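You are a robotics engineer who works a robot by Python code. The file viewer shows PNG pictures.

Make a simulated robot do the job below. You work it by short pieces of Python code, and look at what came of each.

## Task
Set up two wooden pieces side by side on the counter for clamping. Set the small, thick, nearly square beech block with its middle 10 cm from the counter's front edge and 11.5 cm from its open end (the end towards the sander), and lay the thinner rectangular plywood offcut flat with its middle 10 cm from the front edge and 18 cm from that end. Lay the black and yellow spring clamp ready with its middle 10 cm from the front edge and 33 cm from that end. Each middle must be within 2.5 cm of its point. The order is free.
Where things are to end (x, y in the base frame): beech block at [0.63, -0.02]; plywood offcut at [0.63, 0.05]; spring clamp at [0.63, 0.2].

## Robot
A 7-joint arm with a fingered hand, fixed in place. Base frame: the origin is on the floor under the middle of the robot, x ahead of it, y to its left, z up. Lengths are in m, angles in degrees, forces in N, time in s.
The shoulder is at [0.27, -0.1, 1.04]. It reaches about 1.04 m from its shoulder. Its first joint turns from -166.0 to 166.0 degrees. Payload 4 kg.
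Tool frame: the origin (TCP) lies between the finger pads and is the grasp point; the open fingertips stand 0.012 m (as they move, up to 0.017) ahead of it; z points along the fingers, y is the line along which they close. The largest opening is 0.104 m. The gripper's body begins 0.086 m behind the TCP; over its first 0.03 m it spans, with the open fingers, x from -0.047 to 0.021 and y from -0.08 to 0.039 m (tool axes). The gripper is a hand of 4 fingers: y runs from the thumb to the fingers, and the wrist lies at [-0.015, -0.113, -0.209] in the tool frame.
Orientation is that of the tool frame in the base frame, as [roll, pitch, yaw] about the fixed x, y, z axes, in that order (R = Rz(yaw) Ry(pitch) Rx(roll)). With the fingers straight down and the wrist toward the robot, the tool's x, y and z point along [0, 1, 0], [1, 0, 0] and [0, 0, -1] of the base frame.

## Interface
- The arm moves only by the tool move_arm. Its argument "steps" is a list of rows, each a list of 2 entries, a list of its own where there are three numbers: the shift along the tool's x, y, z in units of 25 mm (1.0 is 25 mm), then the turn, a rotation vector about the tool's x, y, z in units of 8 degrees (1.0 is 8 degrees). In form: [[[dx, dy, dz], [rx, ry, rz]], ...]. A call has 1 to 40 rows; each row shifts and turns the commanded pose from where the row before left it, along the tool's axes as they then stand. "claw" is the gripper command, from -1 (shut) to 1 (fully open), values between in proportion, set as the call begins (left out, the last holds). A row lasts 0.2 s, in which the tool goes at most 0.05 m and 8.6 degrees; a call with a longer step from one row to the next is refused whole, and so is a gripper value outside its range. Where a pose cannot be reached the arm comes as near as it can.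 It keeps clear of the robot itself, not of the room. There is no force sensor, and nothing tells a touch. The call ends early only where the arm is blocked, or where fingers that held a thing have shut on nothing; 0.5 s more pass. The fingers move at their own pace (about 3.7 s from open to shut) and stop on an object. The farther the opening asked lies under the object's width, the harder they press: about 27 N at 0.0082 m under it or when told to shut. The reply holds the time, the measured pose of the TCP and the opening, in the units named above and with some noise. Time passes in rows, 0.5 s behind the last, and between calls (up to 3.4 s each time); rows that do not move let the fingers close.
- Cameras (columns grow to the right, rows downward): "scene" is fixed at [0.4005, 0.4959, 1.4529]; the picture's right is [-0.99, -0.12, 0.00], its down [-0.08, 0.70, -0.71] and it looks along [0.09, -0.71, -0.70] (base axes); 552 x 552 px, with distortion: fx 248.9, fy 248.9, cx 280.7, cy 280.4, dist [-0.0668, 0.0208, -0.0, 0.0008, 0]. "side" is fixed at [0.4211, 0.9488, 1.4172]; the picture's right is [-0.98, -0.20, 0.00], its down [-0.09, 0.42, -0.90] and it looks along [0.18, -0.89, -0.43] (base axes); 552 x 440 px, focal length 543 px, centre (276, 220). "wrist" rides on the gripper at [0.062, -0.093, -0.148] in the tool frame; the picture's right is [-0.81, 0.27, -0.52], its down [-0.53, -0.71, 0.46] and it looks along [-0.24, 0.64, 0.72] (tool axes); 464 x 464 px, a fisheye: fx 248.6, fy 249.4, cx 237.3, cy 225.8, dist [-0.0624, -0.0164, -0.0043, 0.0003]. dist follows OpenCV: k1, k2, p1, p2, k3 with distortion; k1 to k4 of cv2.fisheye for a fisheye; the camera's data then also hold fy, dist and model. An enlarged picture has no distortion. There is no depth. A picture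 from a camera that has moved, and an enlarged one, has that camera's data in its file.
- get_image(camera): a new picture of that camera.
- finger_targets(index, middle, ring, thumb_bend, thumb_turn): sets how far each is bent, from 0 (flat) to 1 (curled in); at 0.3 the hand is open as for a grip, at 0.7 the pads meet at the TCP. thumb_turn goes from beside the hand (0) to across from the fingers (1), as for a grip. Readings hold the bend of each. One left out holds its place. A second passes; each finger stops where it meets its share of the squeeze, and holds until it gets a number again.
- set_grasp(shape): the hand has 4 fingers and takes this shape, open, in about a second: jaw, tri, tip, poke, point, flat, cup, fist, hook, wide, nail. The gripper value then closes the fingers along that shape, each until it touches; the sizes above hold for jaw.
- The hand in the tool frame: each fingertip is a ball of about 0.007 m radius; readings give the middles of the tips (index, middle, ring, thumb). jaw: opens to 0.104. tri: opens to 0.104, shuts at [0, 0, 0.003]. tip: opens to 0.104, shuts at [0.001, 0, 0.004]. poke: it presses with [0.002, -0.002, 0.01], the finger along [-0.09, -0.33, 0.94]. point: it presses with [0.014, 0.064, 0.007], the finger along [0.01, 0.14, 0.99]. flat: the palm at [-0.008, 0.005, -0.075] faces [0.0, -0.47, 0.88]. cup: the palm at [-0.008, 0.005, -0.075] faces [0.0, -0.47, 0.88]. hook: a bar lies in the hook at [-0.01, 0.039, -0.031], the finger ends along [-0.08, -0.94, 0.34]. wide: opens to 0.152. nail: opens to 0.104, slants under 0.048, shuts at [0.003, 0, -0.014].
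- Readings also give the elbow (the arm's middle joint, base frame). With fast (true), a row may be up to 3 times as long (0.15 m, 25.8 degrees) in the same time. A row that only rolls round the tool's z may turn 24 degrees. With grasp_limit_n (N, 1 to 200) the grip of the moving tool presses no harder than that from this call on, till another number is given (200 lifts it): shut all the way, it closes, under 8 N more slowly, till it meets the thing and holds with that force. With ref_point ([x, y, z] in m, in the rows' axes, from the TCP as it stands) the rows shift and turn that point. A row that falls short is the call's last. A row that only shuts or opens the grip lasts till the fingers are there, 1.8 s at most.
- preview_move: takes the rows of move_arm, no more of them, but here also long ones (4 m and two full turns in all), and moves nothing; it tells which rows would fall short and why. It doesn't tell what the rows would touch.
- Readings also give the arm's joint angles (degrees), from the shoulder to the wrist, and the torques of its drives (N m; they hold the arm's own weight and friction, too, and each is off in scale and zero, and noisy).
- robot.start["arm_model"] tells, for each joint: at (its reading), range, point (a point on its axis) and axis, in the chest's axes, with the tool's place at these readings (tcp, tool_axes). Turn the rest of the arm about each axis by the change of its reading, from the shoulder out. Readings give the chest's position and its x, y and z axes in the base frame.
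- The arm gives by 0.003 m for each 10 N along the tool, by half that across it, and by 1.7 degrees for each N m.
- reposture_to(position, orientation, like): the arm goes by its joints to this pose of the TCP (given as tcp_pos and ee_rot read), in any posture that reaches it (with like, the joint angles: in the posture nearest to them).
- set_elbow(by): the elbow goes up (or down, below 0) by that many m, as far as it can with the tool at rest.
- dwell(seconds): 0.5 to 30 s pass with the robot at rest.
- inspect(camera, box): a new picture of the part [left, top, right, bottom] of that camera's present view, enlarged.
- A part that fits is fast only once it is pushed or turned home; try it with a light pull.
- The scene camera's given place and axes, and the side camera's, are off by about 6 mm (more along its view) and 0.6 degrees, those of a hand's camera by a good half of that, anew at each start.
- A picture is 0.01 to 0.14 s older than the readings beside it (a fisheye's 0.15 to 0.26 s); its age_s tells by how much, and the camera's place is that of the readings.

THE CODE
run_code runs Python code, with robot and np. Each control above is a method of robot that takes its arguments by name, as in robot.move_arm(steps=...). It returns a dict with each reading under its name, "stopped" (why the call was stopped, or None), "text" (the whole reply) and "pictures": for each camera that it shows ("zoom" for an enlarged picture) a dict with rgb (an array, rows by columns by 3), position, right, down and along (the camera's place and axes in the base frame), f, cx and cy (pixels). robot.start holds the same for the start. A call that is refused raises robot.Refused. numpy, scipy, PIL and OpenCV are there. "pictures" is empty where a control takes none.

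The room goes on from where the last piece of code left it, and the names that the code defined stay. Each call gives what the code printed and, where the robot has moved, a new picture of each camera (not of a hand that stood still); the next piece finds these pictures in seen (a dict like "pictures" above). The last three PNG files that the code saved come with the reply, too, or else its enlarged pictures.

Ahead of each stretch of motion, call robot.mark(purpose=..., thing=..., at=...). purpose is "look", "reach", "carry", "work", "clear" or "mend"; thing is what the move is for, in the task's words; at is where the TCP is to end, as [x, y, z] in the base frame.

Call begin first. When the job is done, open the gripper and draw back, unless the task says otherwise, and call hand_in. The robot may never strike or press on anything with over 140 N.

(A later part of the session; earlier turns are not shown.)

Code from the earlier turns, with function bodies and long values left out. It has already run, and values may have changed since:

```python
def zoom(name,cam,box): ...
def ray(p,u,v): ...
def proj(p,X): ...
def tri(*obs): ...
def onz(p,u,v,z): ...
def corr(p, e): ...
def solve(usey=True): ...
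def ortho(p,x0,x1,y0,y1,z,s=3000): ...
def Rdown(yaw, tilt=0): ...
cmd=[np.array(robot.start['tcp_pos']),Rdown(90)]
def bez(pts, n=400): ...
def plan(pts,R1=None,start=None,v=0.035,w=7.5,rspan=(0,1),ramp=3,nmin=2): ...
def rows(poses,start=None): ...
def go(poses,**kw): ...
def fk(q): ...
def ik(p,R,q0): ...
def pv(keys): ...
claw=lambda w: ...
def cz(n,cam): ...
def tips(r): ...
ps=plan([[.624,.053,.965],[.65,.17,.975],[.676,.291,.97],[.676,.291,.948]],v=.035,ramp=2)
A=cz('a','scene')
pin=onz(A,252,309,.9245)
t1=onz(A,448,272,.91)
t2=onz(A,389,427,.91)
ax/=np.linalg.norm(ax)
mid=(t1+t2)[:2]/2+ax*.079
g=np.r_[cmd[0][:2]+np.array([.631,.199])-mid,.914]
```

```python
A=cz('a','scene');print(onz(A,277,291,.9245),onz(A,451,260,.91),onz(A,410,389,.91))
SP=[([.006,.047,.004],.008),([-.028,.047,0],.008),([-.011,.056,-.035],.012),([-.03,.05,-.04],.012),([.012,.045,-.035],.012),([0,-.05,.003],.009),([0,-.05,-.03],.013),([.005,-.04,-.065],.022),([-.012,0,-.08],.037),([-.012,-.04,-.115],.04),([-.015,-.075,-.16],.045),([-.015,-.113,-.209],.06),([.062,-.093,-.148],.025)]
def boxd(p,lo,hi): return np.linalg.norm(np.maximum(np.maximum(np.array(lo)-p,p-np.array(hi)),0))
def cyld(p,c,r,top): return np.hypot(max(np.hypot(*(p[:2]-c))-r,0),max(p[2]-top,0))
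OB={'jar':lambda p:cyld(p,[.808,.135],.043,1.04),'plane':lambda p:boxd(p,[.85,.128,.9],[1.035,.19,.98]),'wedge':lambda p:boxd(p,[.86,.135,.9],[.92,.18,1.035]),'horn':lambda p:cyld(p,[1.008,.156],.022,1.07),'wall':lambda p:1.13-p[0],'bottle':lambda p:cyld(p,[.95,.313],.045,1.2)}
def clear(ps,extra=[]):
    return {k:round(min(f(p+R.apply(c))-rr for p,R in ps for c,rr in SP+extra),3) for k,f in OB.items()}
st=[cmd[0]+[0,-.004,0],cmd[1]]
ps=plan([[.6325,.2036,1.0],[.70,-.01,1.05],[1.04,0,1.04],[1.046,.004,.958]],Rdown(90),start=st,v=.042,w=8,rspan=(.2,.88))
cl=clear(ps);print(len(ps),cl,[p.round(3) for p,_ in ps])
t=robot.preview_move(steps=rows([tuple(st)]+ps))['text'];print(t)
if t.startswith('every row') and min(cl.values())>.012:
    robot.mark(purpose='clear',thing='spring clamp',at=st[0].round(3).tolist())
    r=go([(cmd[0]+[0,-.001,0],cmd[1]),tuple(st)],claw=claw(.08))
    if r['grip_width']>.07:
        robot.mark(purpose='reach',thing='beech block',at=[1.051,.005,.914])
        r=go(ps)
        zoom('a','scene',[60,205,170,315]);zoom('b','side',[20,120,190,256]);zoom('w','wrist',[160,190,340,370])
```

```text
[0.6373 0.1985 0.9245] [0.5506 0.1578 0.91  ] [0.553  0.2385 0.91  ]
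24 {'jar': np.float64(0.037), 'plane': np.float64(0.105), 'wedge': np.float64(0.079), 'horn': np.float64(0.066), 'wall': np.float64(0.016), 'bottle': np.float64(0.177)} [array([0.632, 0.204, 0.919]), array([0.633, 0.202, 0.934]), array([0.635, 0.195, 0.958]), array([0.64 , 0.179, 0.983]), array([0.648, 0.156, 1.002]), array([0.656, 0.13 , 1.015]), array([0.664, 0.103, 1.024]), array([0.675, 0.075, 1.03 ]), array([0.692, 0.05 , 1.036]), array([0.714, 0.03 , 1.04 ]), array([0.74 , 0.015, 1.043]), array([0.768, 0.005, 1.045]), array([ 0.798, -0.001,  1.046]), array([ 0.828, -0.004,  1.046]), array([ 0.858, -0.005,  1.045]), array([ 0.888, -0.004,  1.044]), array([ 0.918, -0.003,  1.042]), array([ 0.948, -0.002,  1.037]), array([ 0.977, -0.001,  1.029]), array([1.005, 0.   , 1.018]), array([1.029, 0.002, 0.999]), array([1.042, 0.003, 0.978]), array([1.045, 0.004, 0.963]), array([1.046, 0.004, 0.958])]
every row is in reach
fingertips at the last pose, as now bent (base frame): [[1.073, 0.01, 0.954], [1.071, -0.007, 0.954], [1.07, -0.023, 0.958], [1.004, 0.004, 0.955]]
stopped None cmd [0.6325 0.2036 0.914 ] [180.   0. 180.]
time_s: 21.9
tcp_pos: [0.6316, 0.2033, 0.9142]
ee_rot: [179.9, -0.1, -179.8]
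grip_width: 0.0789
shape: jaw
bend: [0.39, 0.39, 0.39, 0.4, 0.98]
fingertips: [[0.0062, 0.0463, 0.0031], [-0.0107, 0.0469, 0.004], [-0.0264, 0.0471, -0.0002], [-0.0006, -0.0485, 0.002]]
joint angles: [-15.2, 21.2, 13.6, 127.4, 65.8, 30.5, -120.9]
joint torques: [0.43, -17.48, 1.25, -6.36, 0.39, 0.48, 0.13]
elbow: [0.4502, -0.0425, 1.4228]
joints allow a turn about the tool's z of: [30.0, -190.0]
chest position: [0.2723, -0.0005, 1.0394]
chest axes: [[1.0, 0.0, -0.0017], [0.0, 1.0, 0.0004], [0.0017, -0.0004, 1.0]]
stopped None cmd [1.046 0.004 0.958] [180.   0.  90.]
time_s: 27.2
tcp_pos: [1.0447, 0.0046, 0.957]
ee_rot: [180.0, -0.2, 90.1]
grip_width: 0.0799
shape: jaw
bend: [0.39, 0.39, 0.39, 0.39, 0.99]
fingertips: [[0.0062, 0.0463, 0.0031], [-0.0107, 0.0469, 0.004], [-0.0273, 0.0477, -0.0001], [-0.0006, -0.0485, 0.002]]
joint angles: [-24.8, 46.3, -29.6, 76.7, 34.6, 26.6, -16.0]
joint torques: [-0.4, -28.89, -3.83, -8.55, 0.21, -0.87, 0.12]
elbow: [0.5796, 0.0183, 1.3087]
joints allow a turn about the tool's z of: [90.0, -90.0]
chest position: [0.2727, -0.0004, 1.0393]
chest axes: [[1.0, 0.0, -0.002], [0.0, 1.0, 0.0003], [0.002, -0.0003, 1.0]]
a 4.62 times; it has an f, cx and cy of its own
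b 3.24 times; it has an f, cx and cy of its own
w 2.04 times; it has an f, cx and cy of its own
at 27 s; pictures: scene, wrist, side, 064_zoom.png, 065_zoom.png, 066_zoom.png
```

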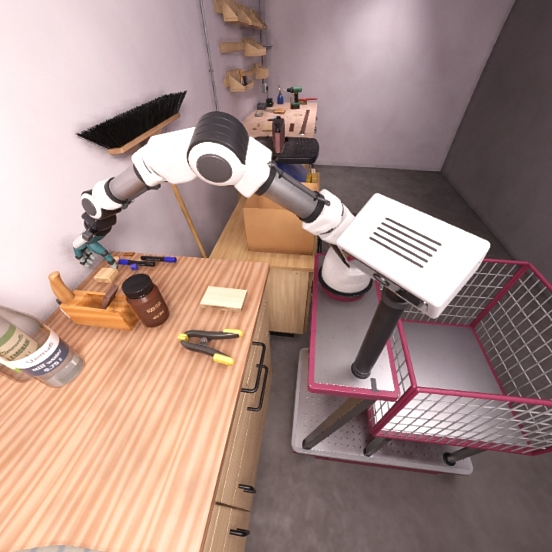

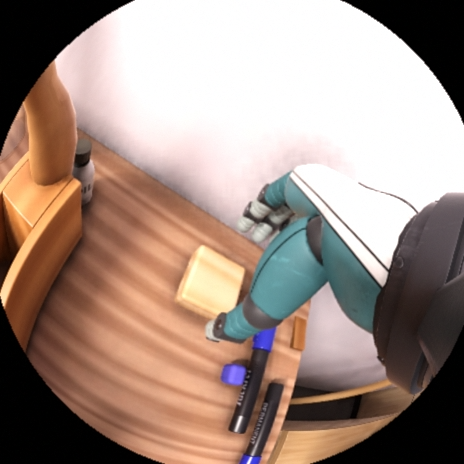

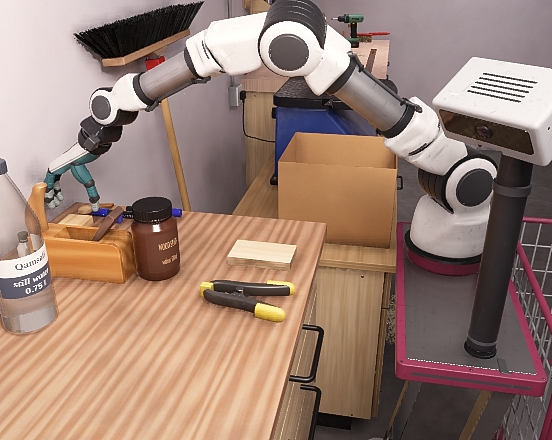

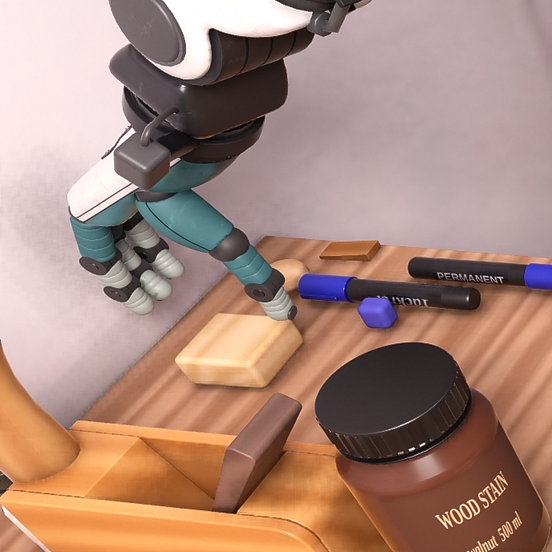

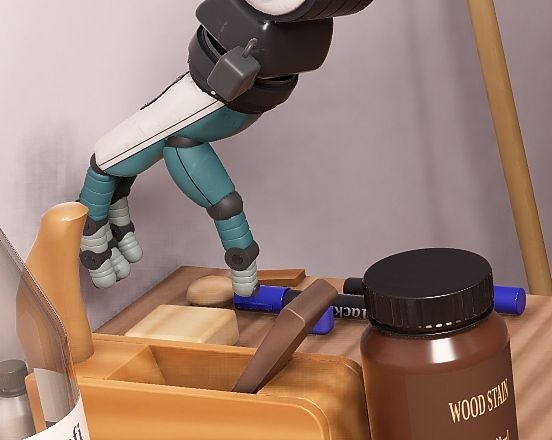

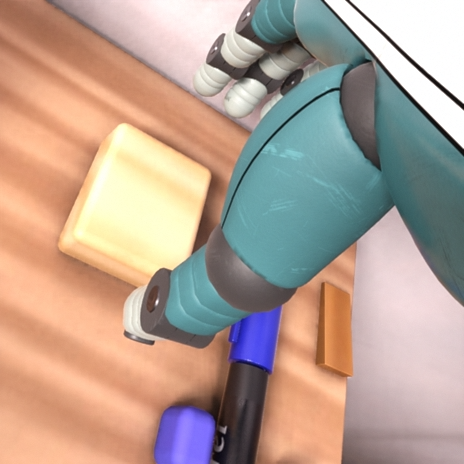

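```python
A=cz('a','scene');B=cz('b','side');W=cz('w','wrist')
T=tips(r);print(T,'\n',proj(A,T),'\n',proj(B,T),'\n',proj(W,T))
print('block wrist',[onz(W,u,v,.924) for u,v in[(121,120),(214,170),(70,232)]],onz(W,56,247,.9))
print('tri',tri((W,121,120),(A,173,360)),tri((W,214,170),(A,217,312)),tri((W,56,247),(A,266,389)))
print('wall',onz(W,50,0,.9),onz(W,250,130,.9))
print('tips tri',tri((A,141,304),(B,104,278)),tri((A,283,310),(B,244,287)))
st=[np.array([1.051,.008,.914]),Rdown(90)]
ps=plan([[1.045,.008,1.0],[.82,-.04,1.02],[.63,-.025,1.0],[.63,-.025,.935]],Rdown(269.9),start=st,v=.04,w=8.4,rspan=(.14,.95),ramp=2)
print(len(ps),clear(ps),[ (p.round(3),round(R.as_euler('xyz',degrees=True)[2])) for p,R in ps[::3]])
print(robot.preview_move(steps=rows([tuple(st)]+ps+[(np.array([.63,-.025,.914]),Rdown(270))]))['text'])
```

```text
[[ 1.091   0.0109  0.9539]
 [ 1.0916 -0.006   0.953 ]
 [ 1.0924 -0.0226  0.957 ]
 [ 0.9962  0.0039  0.955 ]] 
 [[145.3976 308.7121]
 [162.7568 293.2769]
 [174.97   272.9485]
 [282.6379 311.9993]] 
 [[109.1562 281.2492]
 [122.9094 272.2873]
 [134.5063 256.8234]
 [248.1922 286.8106]] 
 [[200.0785  81.4976]
 [230.9382 102.2364]
 [266.9659 116.7159]
 [138.0388 315.0063]]
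block wrist [array([1.0738, 0.0283, 0.924 ]), array([ 1.0768, -0.0211,  0.924 ]), array([1.0205, 0.0275, 0.924 ])] [1.0215 0.0251 0.9   ]
tri (array([1.073 , 0.0292, 0.9263]), [0.0008, 0.0008]) (array([ 1.0758, -0.0196,  0.9262]), [0.0007, 0.0007]) (array([1.0213, 0.0259, 0.902 ]), [0.0006, 0.0006])
wall [1.1301 0.0838 0.9   ] [ 1.1297 -0.047   0.9   ]
tips tri (array([1.0972, 0.0069, 0.9539]), [0.0, 0.0]) (array([ 1.0026, -0.0022,  0.9512]), [0.0006, 0.0006])
36 {'jar': np.float64(0.057), 'plane': np.float64(0.079), 'wedge': np.float64(0.056), 'horn': np.float64(0.053), 'wall': np.float64(0.011), 'bottle': np.float64(0.173)} [(array([1.051, 0.008, 0.918]), 90), (array([1.039, 0.006, 0.957]), 90), (array([ 1.007, -0.   ,  0.989]), 95), (array([ 0.966, -0.009,  1.005]), 110), (array([ 0.922, -0.018,  1.011]), 129), (array([ 0.877, -0.026,  1.014]), 152), (array([ 0.832, -0.031,  1.015]), 176), (array([ 0.787, -0.034,  1.014]), -160), (array([ 0.741, -0.034,  1.012]), -137), (array([ 0.697, -0.03 ,  1.005]), -116), (array([ 0.655, -0.027,  0.987]), -99), (array([ 0.631, -0.025,  0.95 ]), -90)]
every row is in reach
fingertips at the last pose, as now bent (base frame): [[0.581, -0.031, 0.91], [0.581, -0.014, 0.91], [0.58, 0.002, 0.914], [0.676, -0.025, 0.911]]
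at 27 s; pictures: scene, wrist, side
```

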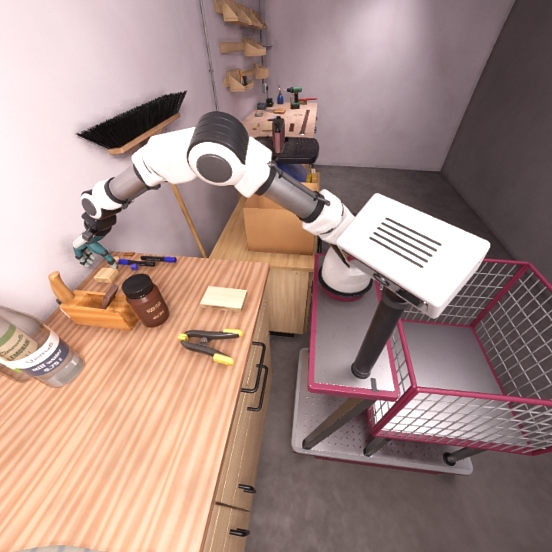

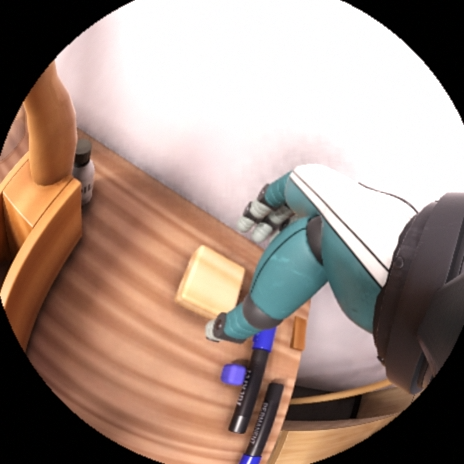

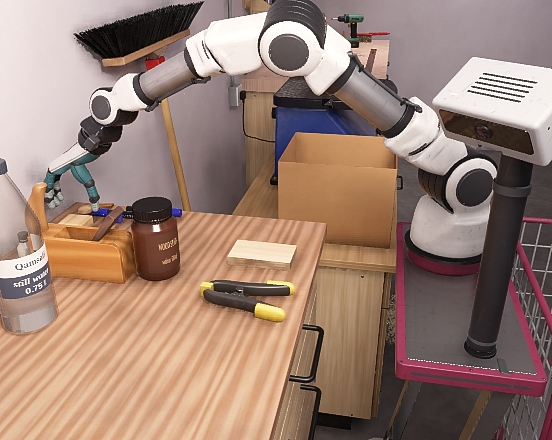

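```python
g=np.array([1.049,.011,.915])
robot.mark(purpose='reach',thing='beech block',at=g.tolist())
r=go(plan([[g[0],g[1],.945],g],Rdown(92),v=.015,ramp=2,rspan=(0,.6)))
if r['stopped'] is None and abs(r['tcp_pos'][2]-g[2])<.003:
    r=go([(cmd[0],cmd[1])],claw=-1,grasp_limit_n=12)
zoom('a','scene',[65,215,165,315]);zoom('w','wrist',[170,190,340,360]);
```

```text
stopped None cmd [1.049 0.011 0.915] [180.   0.  92.]
time_s: 28.7
tcp_pos: [1.0471, 0.0104, 0.914]
ee_rot: [-179.9, -0.2, 92.0]
grip_width: 0.0799
shape: jaw
bend: [0.39, 0.39, 0.39, 0.39, 0.99]
fingertips: [[0.0062, 0.0463, 0.0031], [-0.0107, 0.0469, 0.004], [-0.0273, 0.0477, -0.0001], [-0.0006, -0.0485, 0.002]]
joint angles: [-22.5, 48.7, -25.0, 77.7, 35.7, 22.3, -19.6]
joint torques: [0.36, -29.4, -3.23, -9.49, 0.11, -0.72, 0.16]
elbow: [0.594, 0.0158, 1.2911]
joints allow a turn about the tool's z of: [90.0, -90.0]
chest position: [0.2727, -0.0005, 1.0393]
chest axes: [[1.0, 0.0, -0.002], [0.0, 1.0, 0.0003], [0.002, -0.0003, 1.0]]
stopped None cmd [1.049 0.011 0.915] [180.   0.  92.]
time_s: 30.6
tcp_pos: [1.0471, 0.0104, 0.9141]
ee_rot: [-179.9, -0.2, 92.0]
grip_width: 0.0499
shape: jaw
bend: [0.52, 0.52, 0.52, 0.5, 1.0]
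fingertips: [[0.006, 0.0305, 0.0048], [-0.0114, 0.0299, 0.0037], [-0.0282, 0.0313, 0.0004], [0.0009, -0.0354, 0.0027]]
joint angles: [-22.5, 48.7, -25.0, 77.7, 35.7, 22.3, -19.6]
joint torques: [0.33, -28.85, -3.3, -9.07, 0.09, -0.75, 0.14]
elbow: [0.594, 0.0158, 1.2911]
joints allow a turn about the tool's z of: [90.0, -90.0]
chest position: [0.2727, -0.0005, 1.0393]
chest axes: [[1.0, 0.0, -0.002], [0.0, 1.0, 0.0003], [0.002, -0.0003, 1.0]]
a 5.09 times; it has an f, cx and cy of its own
w 2.23 times; it has an f, cx and cy of its own
at 31 s; pictures: scene, wrist, side, 072_zoom.png, 073_zoom.png
```

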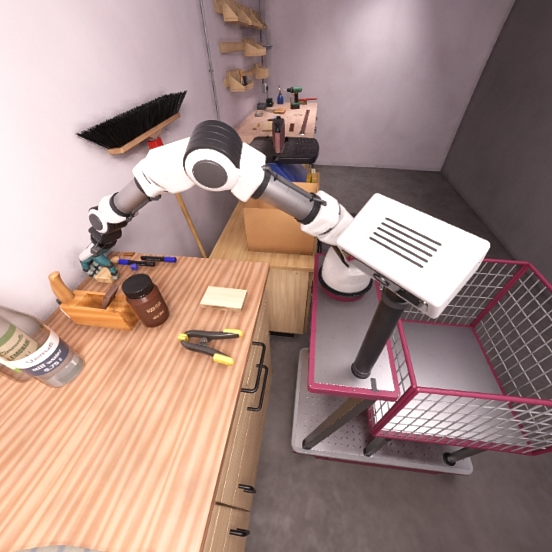

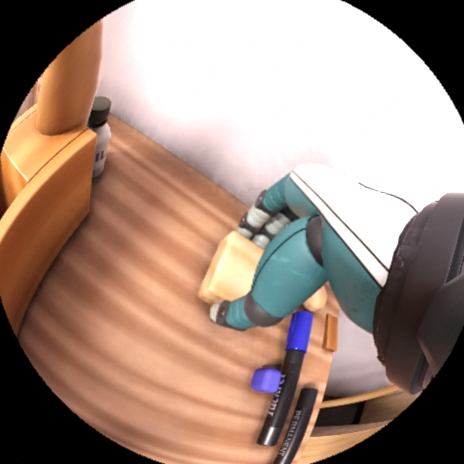

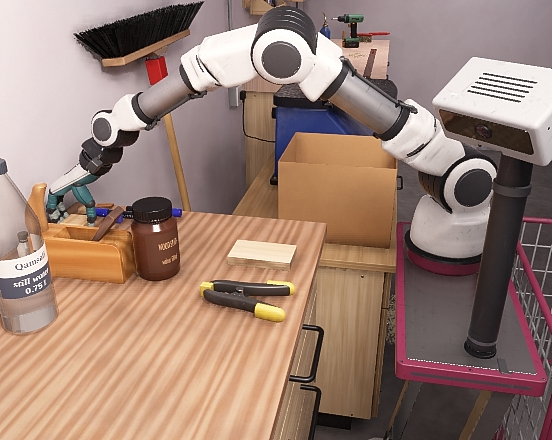

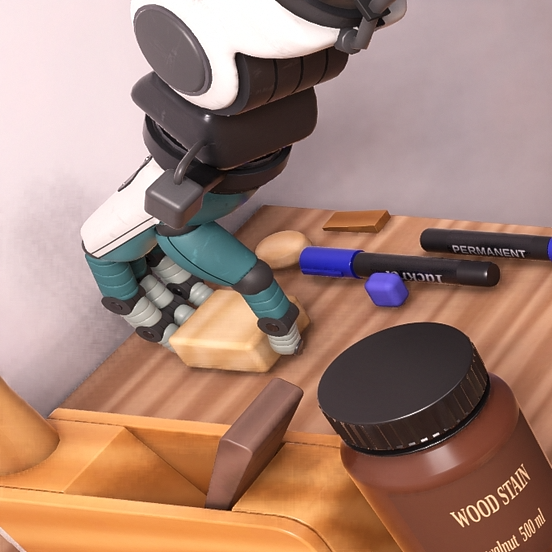

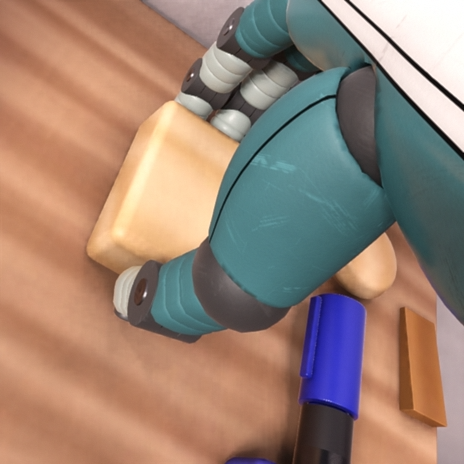

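```python
ps=plan([[1.046,.011,1.0],[.82,-.04,1.015],[.629,-.027,.995],[.629,-.027,.94]],Rdown(270),v=.04,w=8.5,rspan=(.08,.99),ramp=2)
cl=clear(ps);print(len(ps),cl)
t=robot.preview_move(steps=rows(ps+[(np.array([.629,-.027,.915]),Rdown(270))]))['text'];print(t)
if t.startswith('every row') and min(cl.values())>.01:
    robot.mark(purpose='carry',thing='beech block',at=[.629,-.027,.915])
    r=go(ps)
    zoom('a','scene',[175,225,275,325]);zoom('b','side',[200,165,350,285]);zoom('w','wrist',[170,190,340,360]);
```

```text
31 {'jar': np.float64(0.057), 'plane': np.float64(0.08), 'wedge': np.float64(0.055), 'horn': np.float64(0.055), 'wall': np.float64(0.013), 'bottle': np.float64(0.173)}
every row is in reach
fingertips at the last pose, as now bent (base frame): [[0.596, -0.033, 0.911], [0.596, -0.016, 0.911], [0.596, 0.001, 0.915], [0.662, -0.028, 0.912]]
stopped None cmd [ 0.629 -0.027  0.94 ] [-180.    0.  -90.]
time_s: 38.0
tcp_pos: [0.6285, -0.027, 0.9405]
ee_rot: [179.9, 0.1, -90.2]
grip_width: 0.0487
shape: jaw
bend: [0.52, 0.52, 0.52, 0.51, 1.0]
fingertips: [[0.0059, 0.0302, 0.0045], [-0.0099, 0.0303, 0.0042], [-0.0266, 0.0308, -0.0006], [0.0016, -0.0365, 0.0031]]
joint angles: [12.0, 25.7, 27.7, 116.7, -1.4, 76.0, -162.0]
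joint torques: [0.19, -18.47, 2.32, -6.16, 0.2, 0.73, 0.17]
elbow: [0.4849, -0.1249, 1.4077]
joints allow a turn about the tool's z of: [130.0, -80.0]
chest position: [0.2724, -0.0008, 1.0393]
chest axes: [[1.0, 0.0, -0.0018], [0.0, 1.0, 0.0007], [0.0018, -0.0007, 1.0]]
a 5.43 times; it has an f, cx and cy of its own
b 3.67 times; it has an f, cx and cy of its own
w 2.23 times; it has an f, cx and cy of its own
at 38 s; pictures: scene, wrist, side, 077_zoom.png, 078_zoom.png, 079_zoom.png
```

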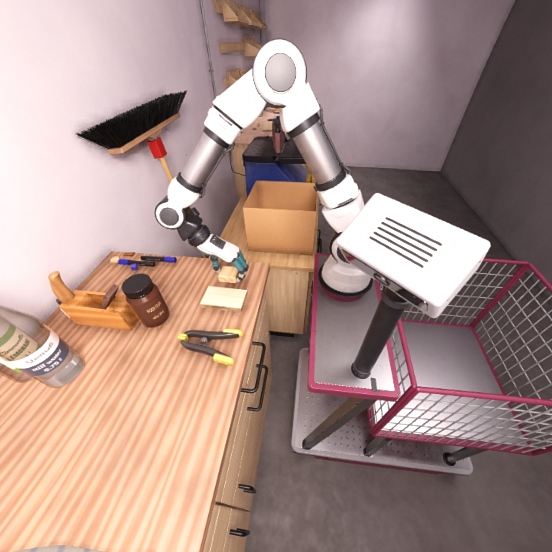

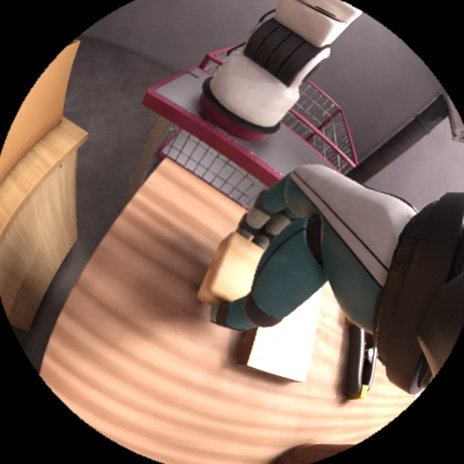

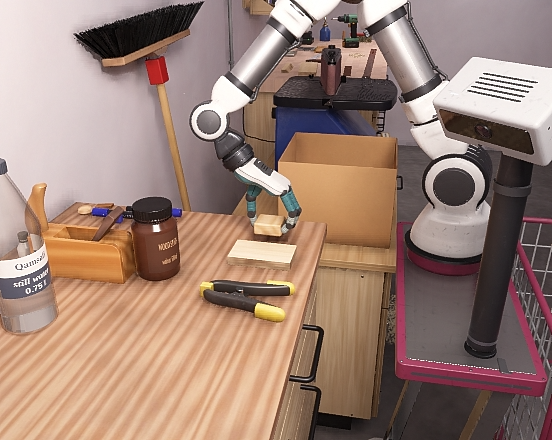

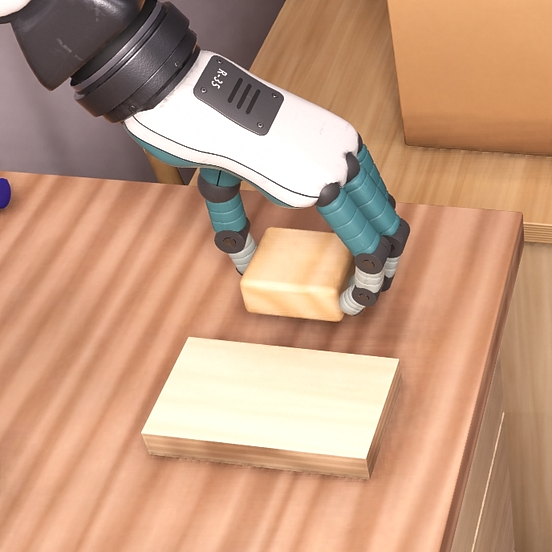

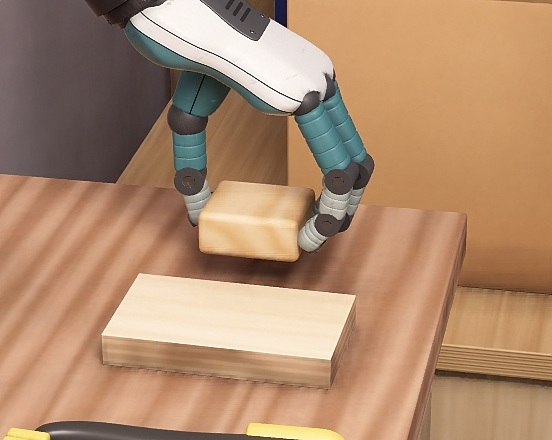

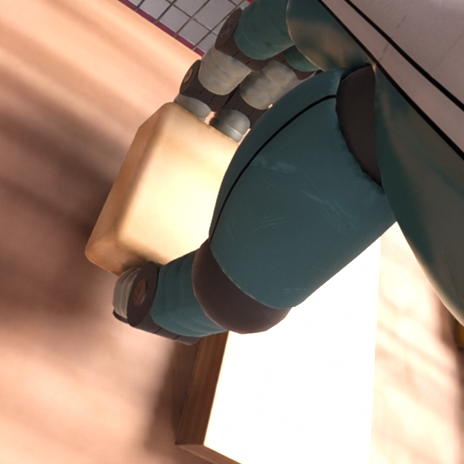

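```python
A=cz('a','scene');B=cz('b','side')
c=[onz(A,u,v,.951) for u,v in[(268,227),(240,283),(338,291)]];print(c,(c[0]+c[2])/2,tri((A,268,227),(B,223,180)),tri((A,245,313),(B,199,253)))
print('ply',[onz(A,u,v,.9176) for u,v in[(189,337),(399,358),(367,457),(141,432)]])
g=np.array([.629,-.027,.9145])
r=go(plan([g],v=.012,ramp=2))
if r['stopped'] is None and abs(r['tcp_pos'][2]-g[2])<.004:
    robot.mark(purpose='clear',thing='beech block',at=[.629,-.035,1.04])
    r=go([(cmd[0],cmd[1])],claw=claw(.078))
    if r['grip_width']>.068:
        r=go(plan([[.629,-.027,.98],[.629,-.035,1.04]],v=.03,ramp=2),claw=1)
zoom('a','scene',[160,250,285,375]);zoom('b','side',[180,200,350,336]);zoom('c','scene',[50,230,190,370]);
```

```text
[array([ 0.6572, -0.0459,  0.951 ]), array([0.6587, 0.0005, 0.951 ]), array([0.6043, 0.0001, 0.951 ])] [ 0.6307 -0.0229  0.951 ] (array([ 0.6574, -0.0474,  0.9494]), [0.0005, 0.0005]) (array([ 0.6606, -0.0008,  0.9262]), [0.0005, 0.0005])
ply [array([0.6905, 0.0129, 0.9176]), array([0.571 , 0.0142, 0.9176]), array([0.5716, 0.0839, 0.9176]), array([0.6923, 0.0821, 0.9176])]
stopped None cmd [ 0.629  -0.027   0.9145] [-180.    0.  -90.]
time_s: 39.3
tcp_pos: [0.6262, -0.0258, 0.9147]
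ee_rot: [180.0, 0.0, -90.2]
grip_width: 0.0487
shape: jaw
bend: [0.52, 0.52, 0.52, 0.5, 1.0]
fingertips: [[0.0059, 0.0302, 0.0045], [-0.0101, 0.0312, 0.0041], [-0.0266, 0.0308, -0.0006], [0.0, -0.0349, 0.0035]]
joint angles: [11.5, 28.3, 27.3, 117.7, -2.4, 72.7, -161.3]
joint torques: [0.62, -17.84, 1.95, -6.48, 0.08, 0.64, 0.08]
elbow: [0.5016, -0.1267, 1.396]
joints allow a turn about the tool's z of: [130.0, -90.0]
chest position: [0.2724, -0.0008, 1.0394]
chest axes: [[1.0, 0.0, -0.0017], [0.0, 1.0, 0.0007], [0.0017, -0.0007, 1.0]]
stopped None cmd [ 0.629  -0.027   0.9145] [-180.    0.  -90.]
time_s: 40.5
tcp_pos: [0.6266, -0.0261, 0.9145]
ee_rot: [180.0, 0.1, -90.2]
grip_width: 0.0797
shape: jaw
bend: [0.4, 0.4, 0.4, 0.39, 0.99]
fingertips: [[0.0059, 0.0461, 0.0035], [-0.0111, 0.0459, 0.0043], [-0.0279, 0.0465, -0.0003], [0.0, -0.047, 0.0028]]
joint angles: [11.5, 28.3, 27.3, 117.6, -2.4, 72.7, -161.4]
joint torques: [0.35, -18.8, 2.66, -5.65, 0.16, 0.78, 0.14]
elbow: [0.5043, -0.1301, 1.3938]
joints allow a turn about the tool's z of: [130.0, -90.0]
chest position: [0.2724, -0.0008, 1.0393]
chest axes: [[1.0, 0.0, -0.0018], [0.0, 1.0, 0.0007], [0.0018, -0.0007, 1.0]]
stopped None cmd [ 0.629 -0.035  1.04 ] [-180.    0.  -90.]
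time_s: 42.2
tcp_pos: [0.6288, -0.0353, 1.0414]
ee_rot: [180.0, 0.1, -90.1]
grip_width: 0.1011
shape: jaw
bend: [0.33, 0.3, 0.3, 0.31, 0.97]
fingertips: [[0.0057, 0.0541, 0.005], [-0.0107, 0.0597, 0.0035], [-0.0284, 0.0585, -0.0002], [-0.0004, -0.0602, 0.002]]
joint angles: [15.2, 16.7, 29.6, 110.9, 1.5, 90.2, -164.4]
joint torques: [-0.04, -15.19, 1.48, -8.19, 0.09, 0.75, 0.17]
elbow: [0.4264, -0.1227, 1.4357]
joints allow a turn about the tool's z of: [210.0, -70.0]
chest position: [0.2723, -0.0008, 1.0394]
chest axes: [[1.0, 0.0, -0.0017], [0.0, 1.0, 0.0007], [0.0017, -0.0007, 1.0]]
a 4.31 times; it has an f, cx and cy of its own
b 3.24 times; it has an f, cx and cy of its own
c 3.65 times; it has an f, cx and cy of its own
at 42 s; pictures: scene, wrist, side, 084_zoom.png, 085_zoom.png, 086_zoom.png
```

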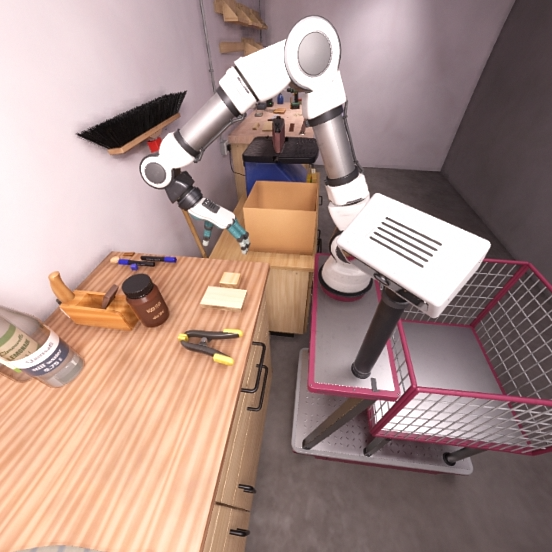

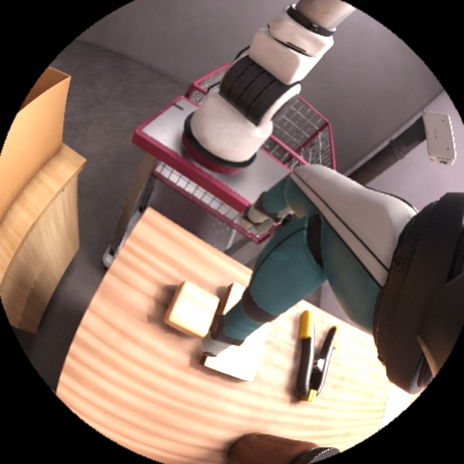

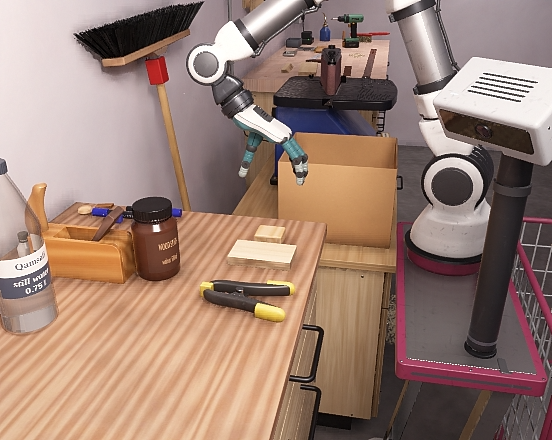

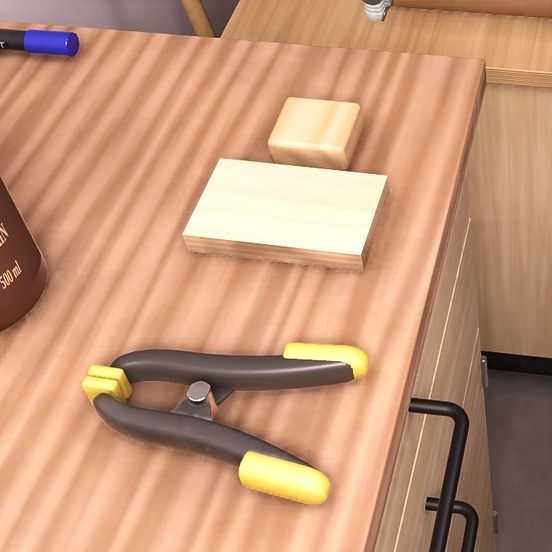

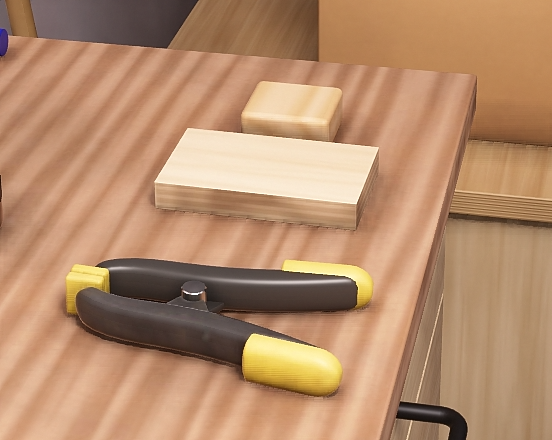

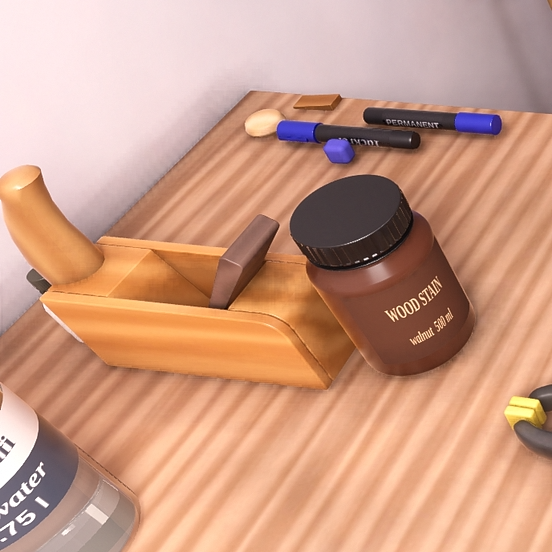

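```python
A=cz('a','scene');cn=onz(A,485,59,.9)
blk=np.mean([onz(A,u,v,.924) for u,v in[(287,96),(361,103),(346,149),(267,141)]],0)
ply=np.mean([onz(A,u,v,.9176) for u,v in[(220,158),(388,176),(361,256),(182,235)]],0)
clp=(onz(A,85,376,.922)+(onz(A,369,362,.91)+onz(A,331,489,.91))/2)/2
print('corner',cn)
for n,p in(('block',blk),('plywood',ply),('clamp',clp)): print(n,p[:2],'cm from edge, end',((p-cn)[:2]*100).round(1))
```

```text
corner [ 0.5278 -0.1344  0.9   ]
block [ 0.6317 -0.0247] cm from edge, end [10.4 11. ]
plywood [0.6312 0.0492] cm from edge, end [10.3 18.4]
clamp [0.6287 0.1972] cm from edge, end [10.1 33.2]
at 42 s; pictures: none, as the robot has not moved
```

Request:
hand_in()

```text
Handed in.
```

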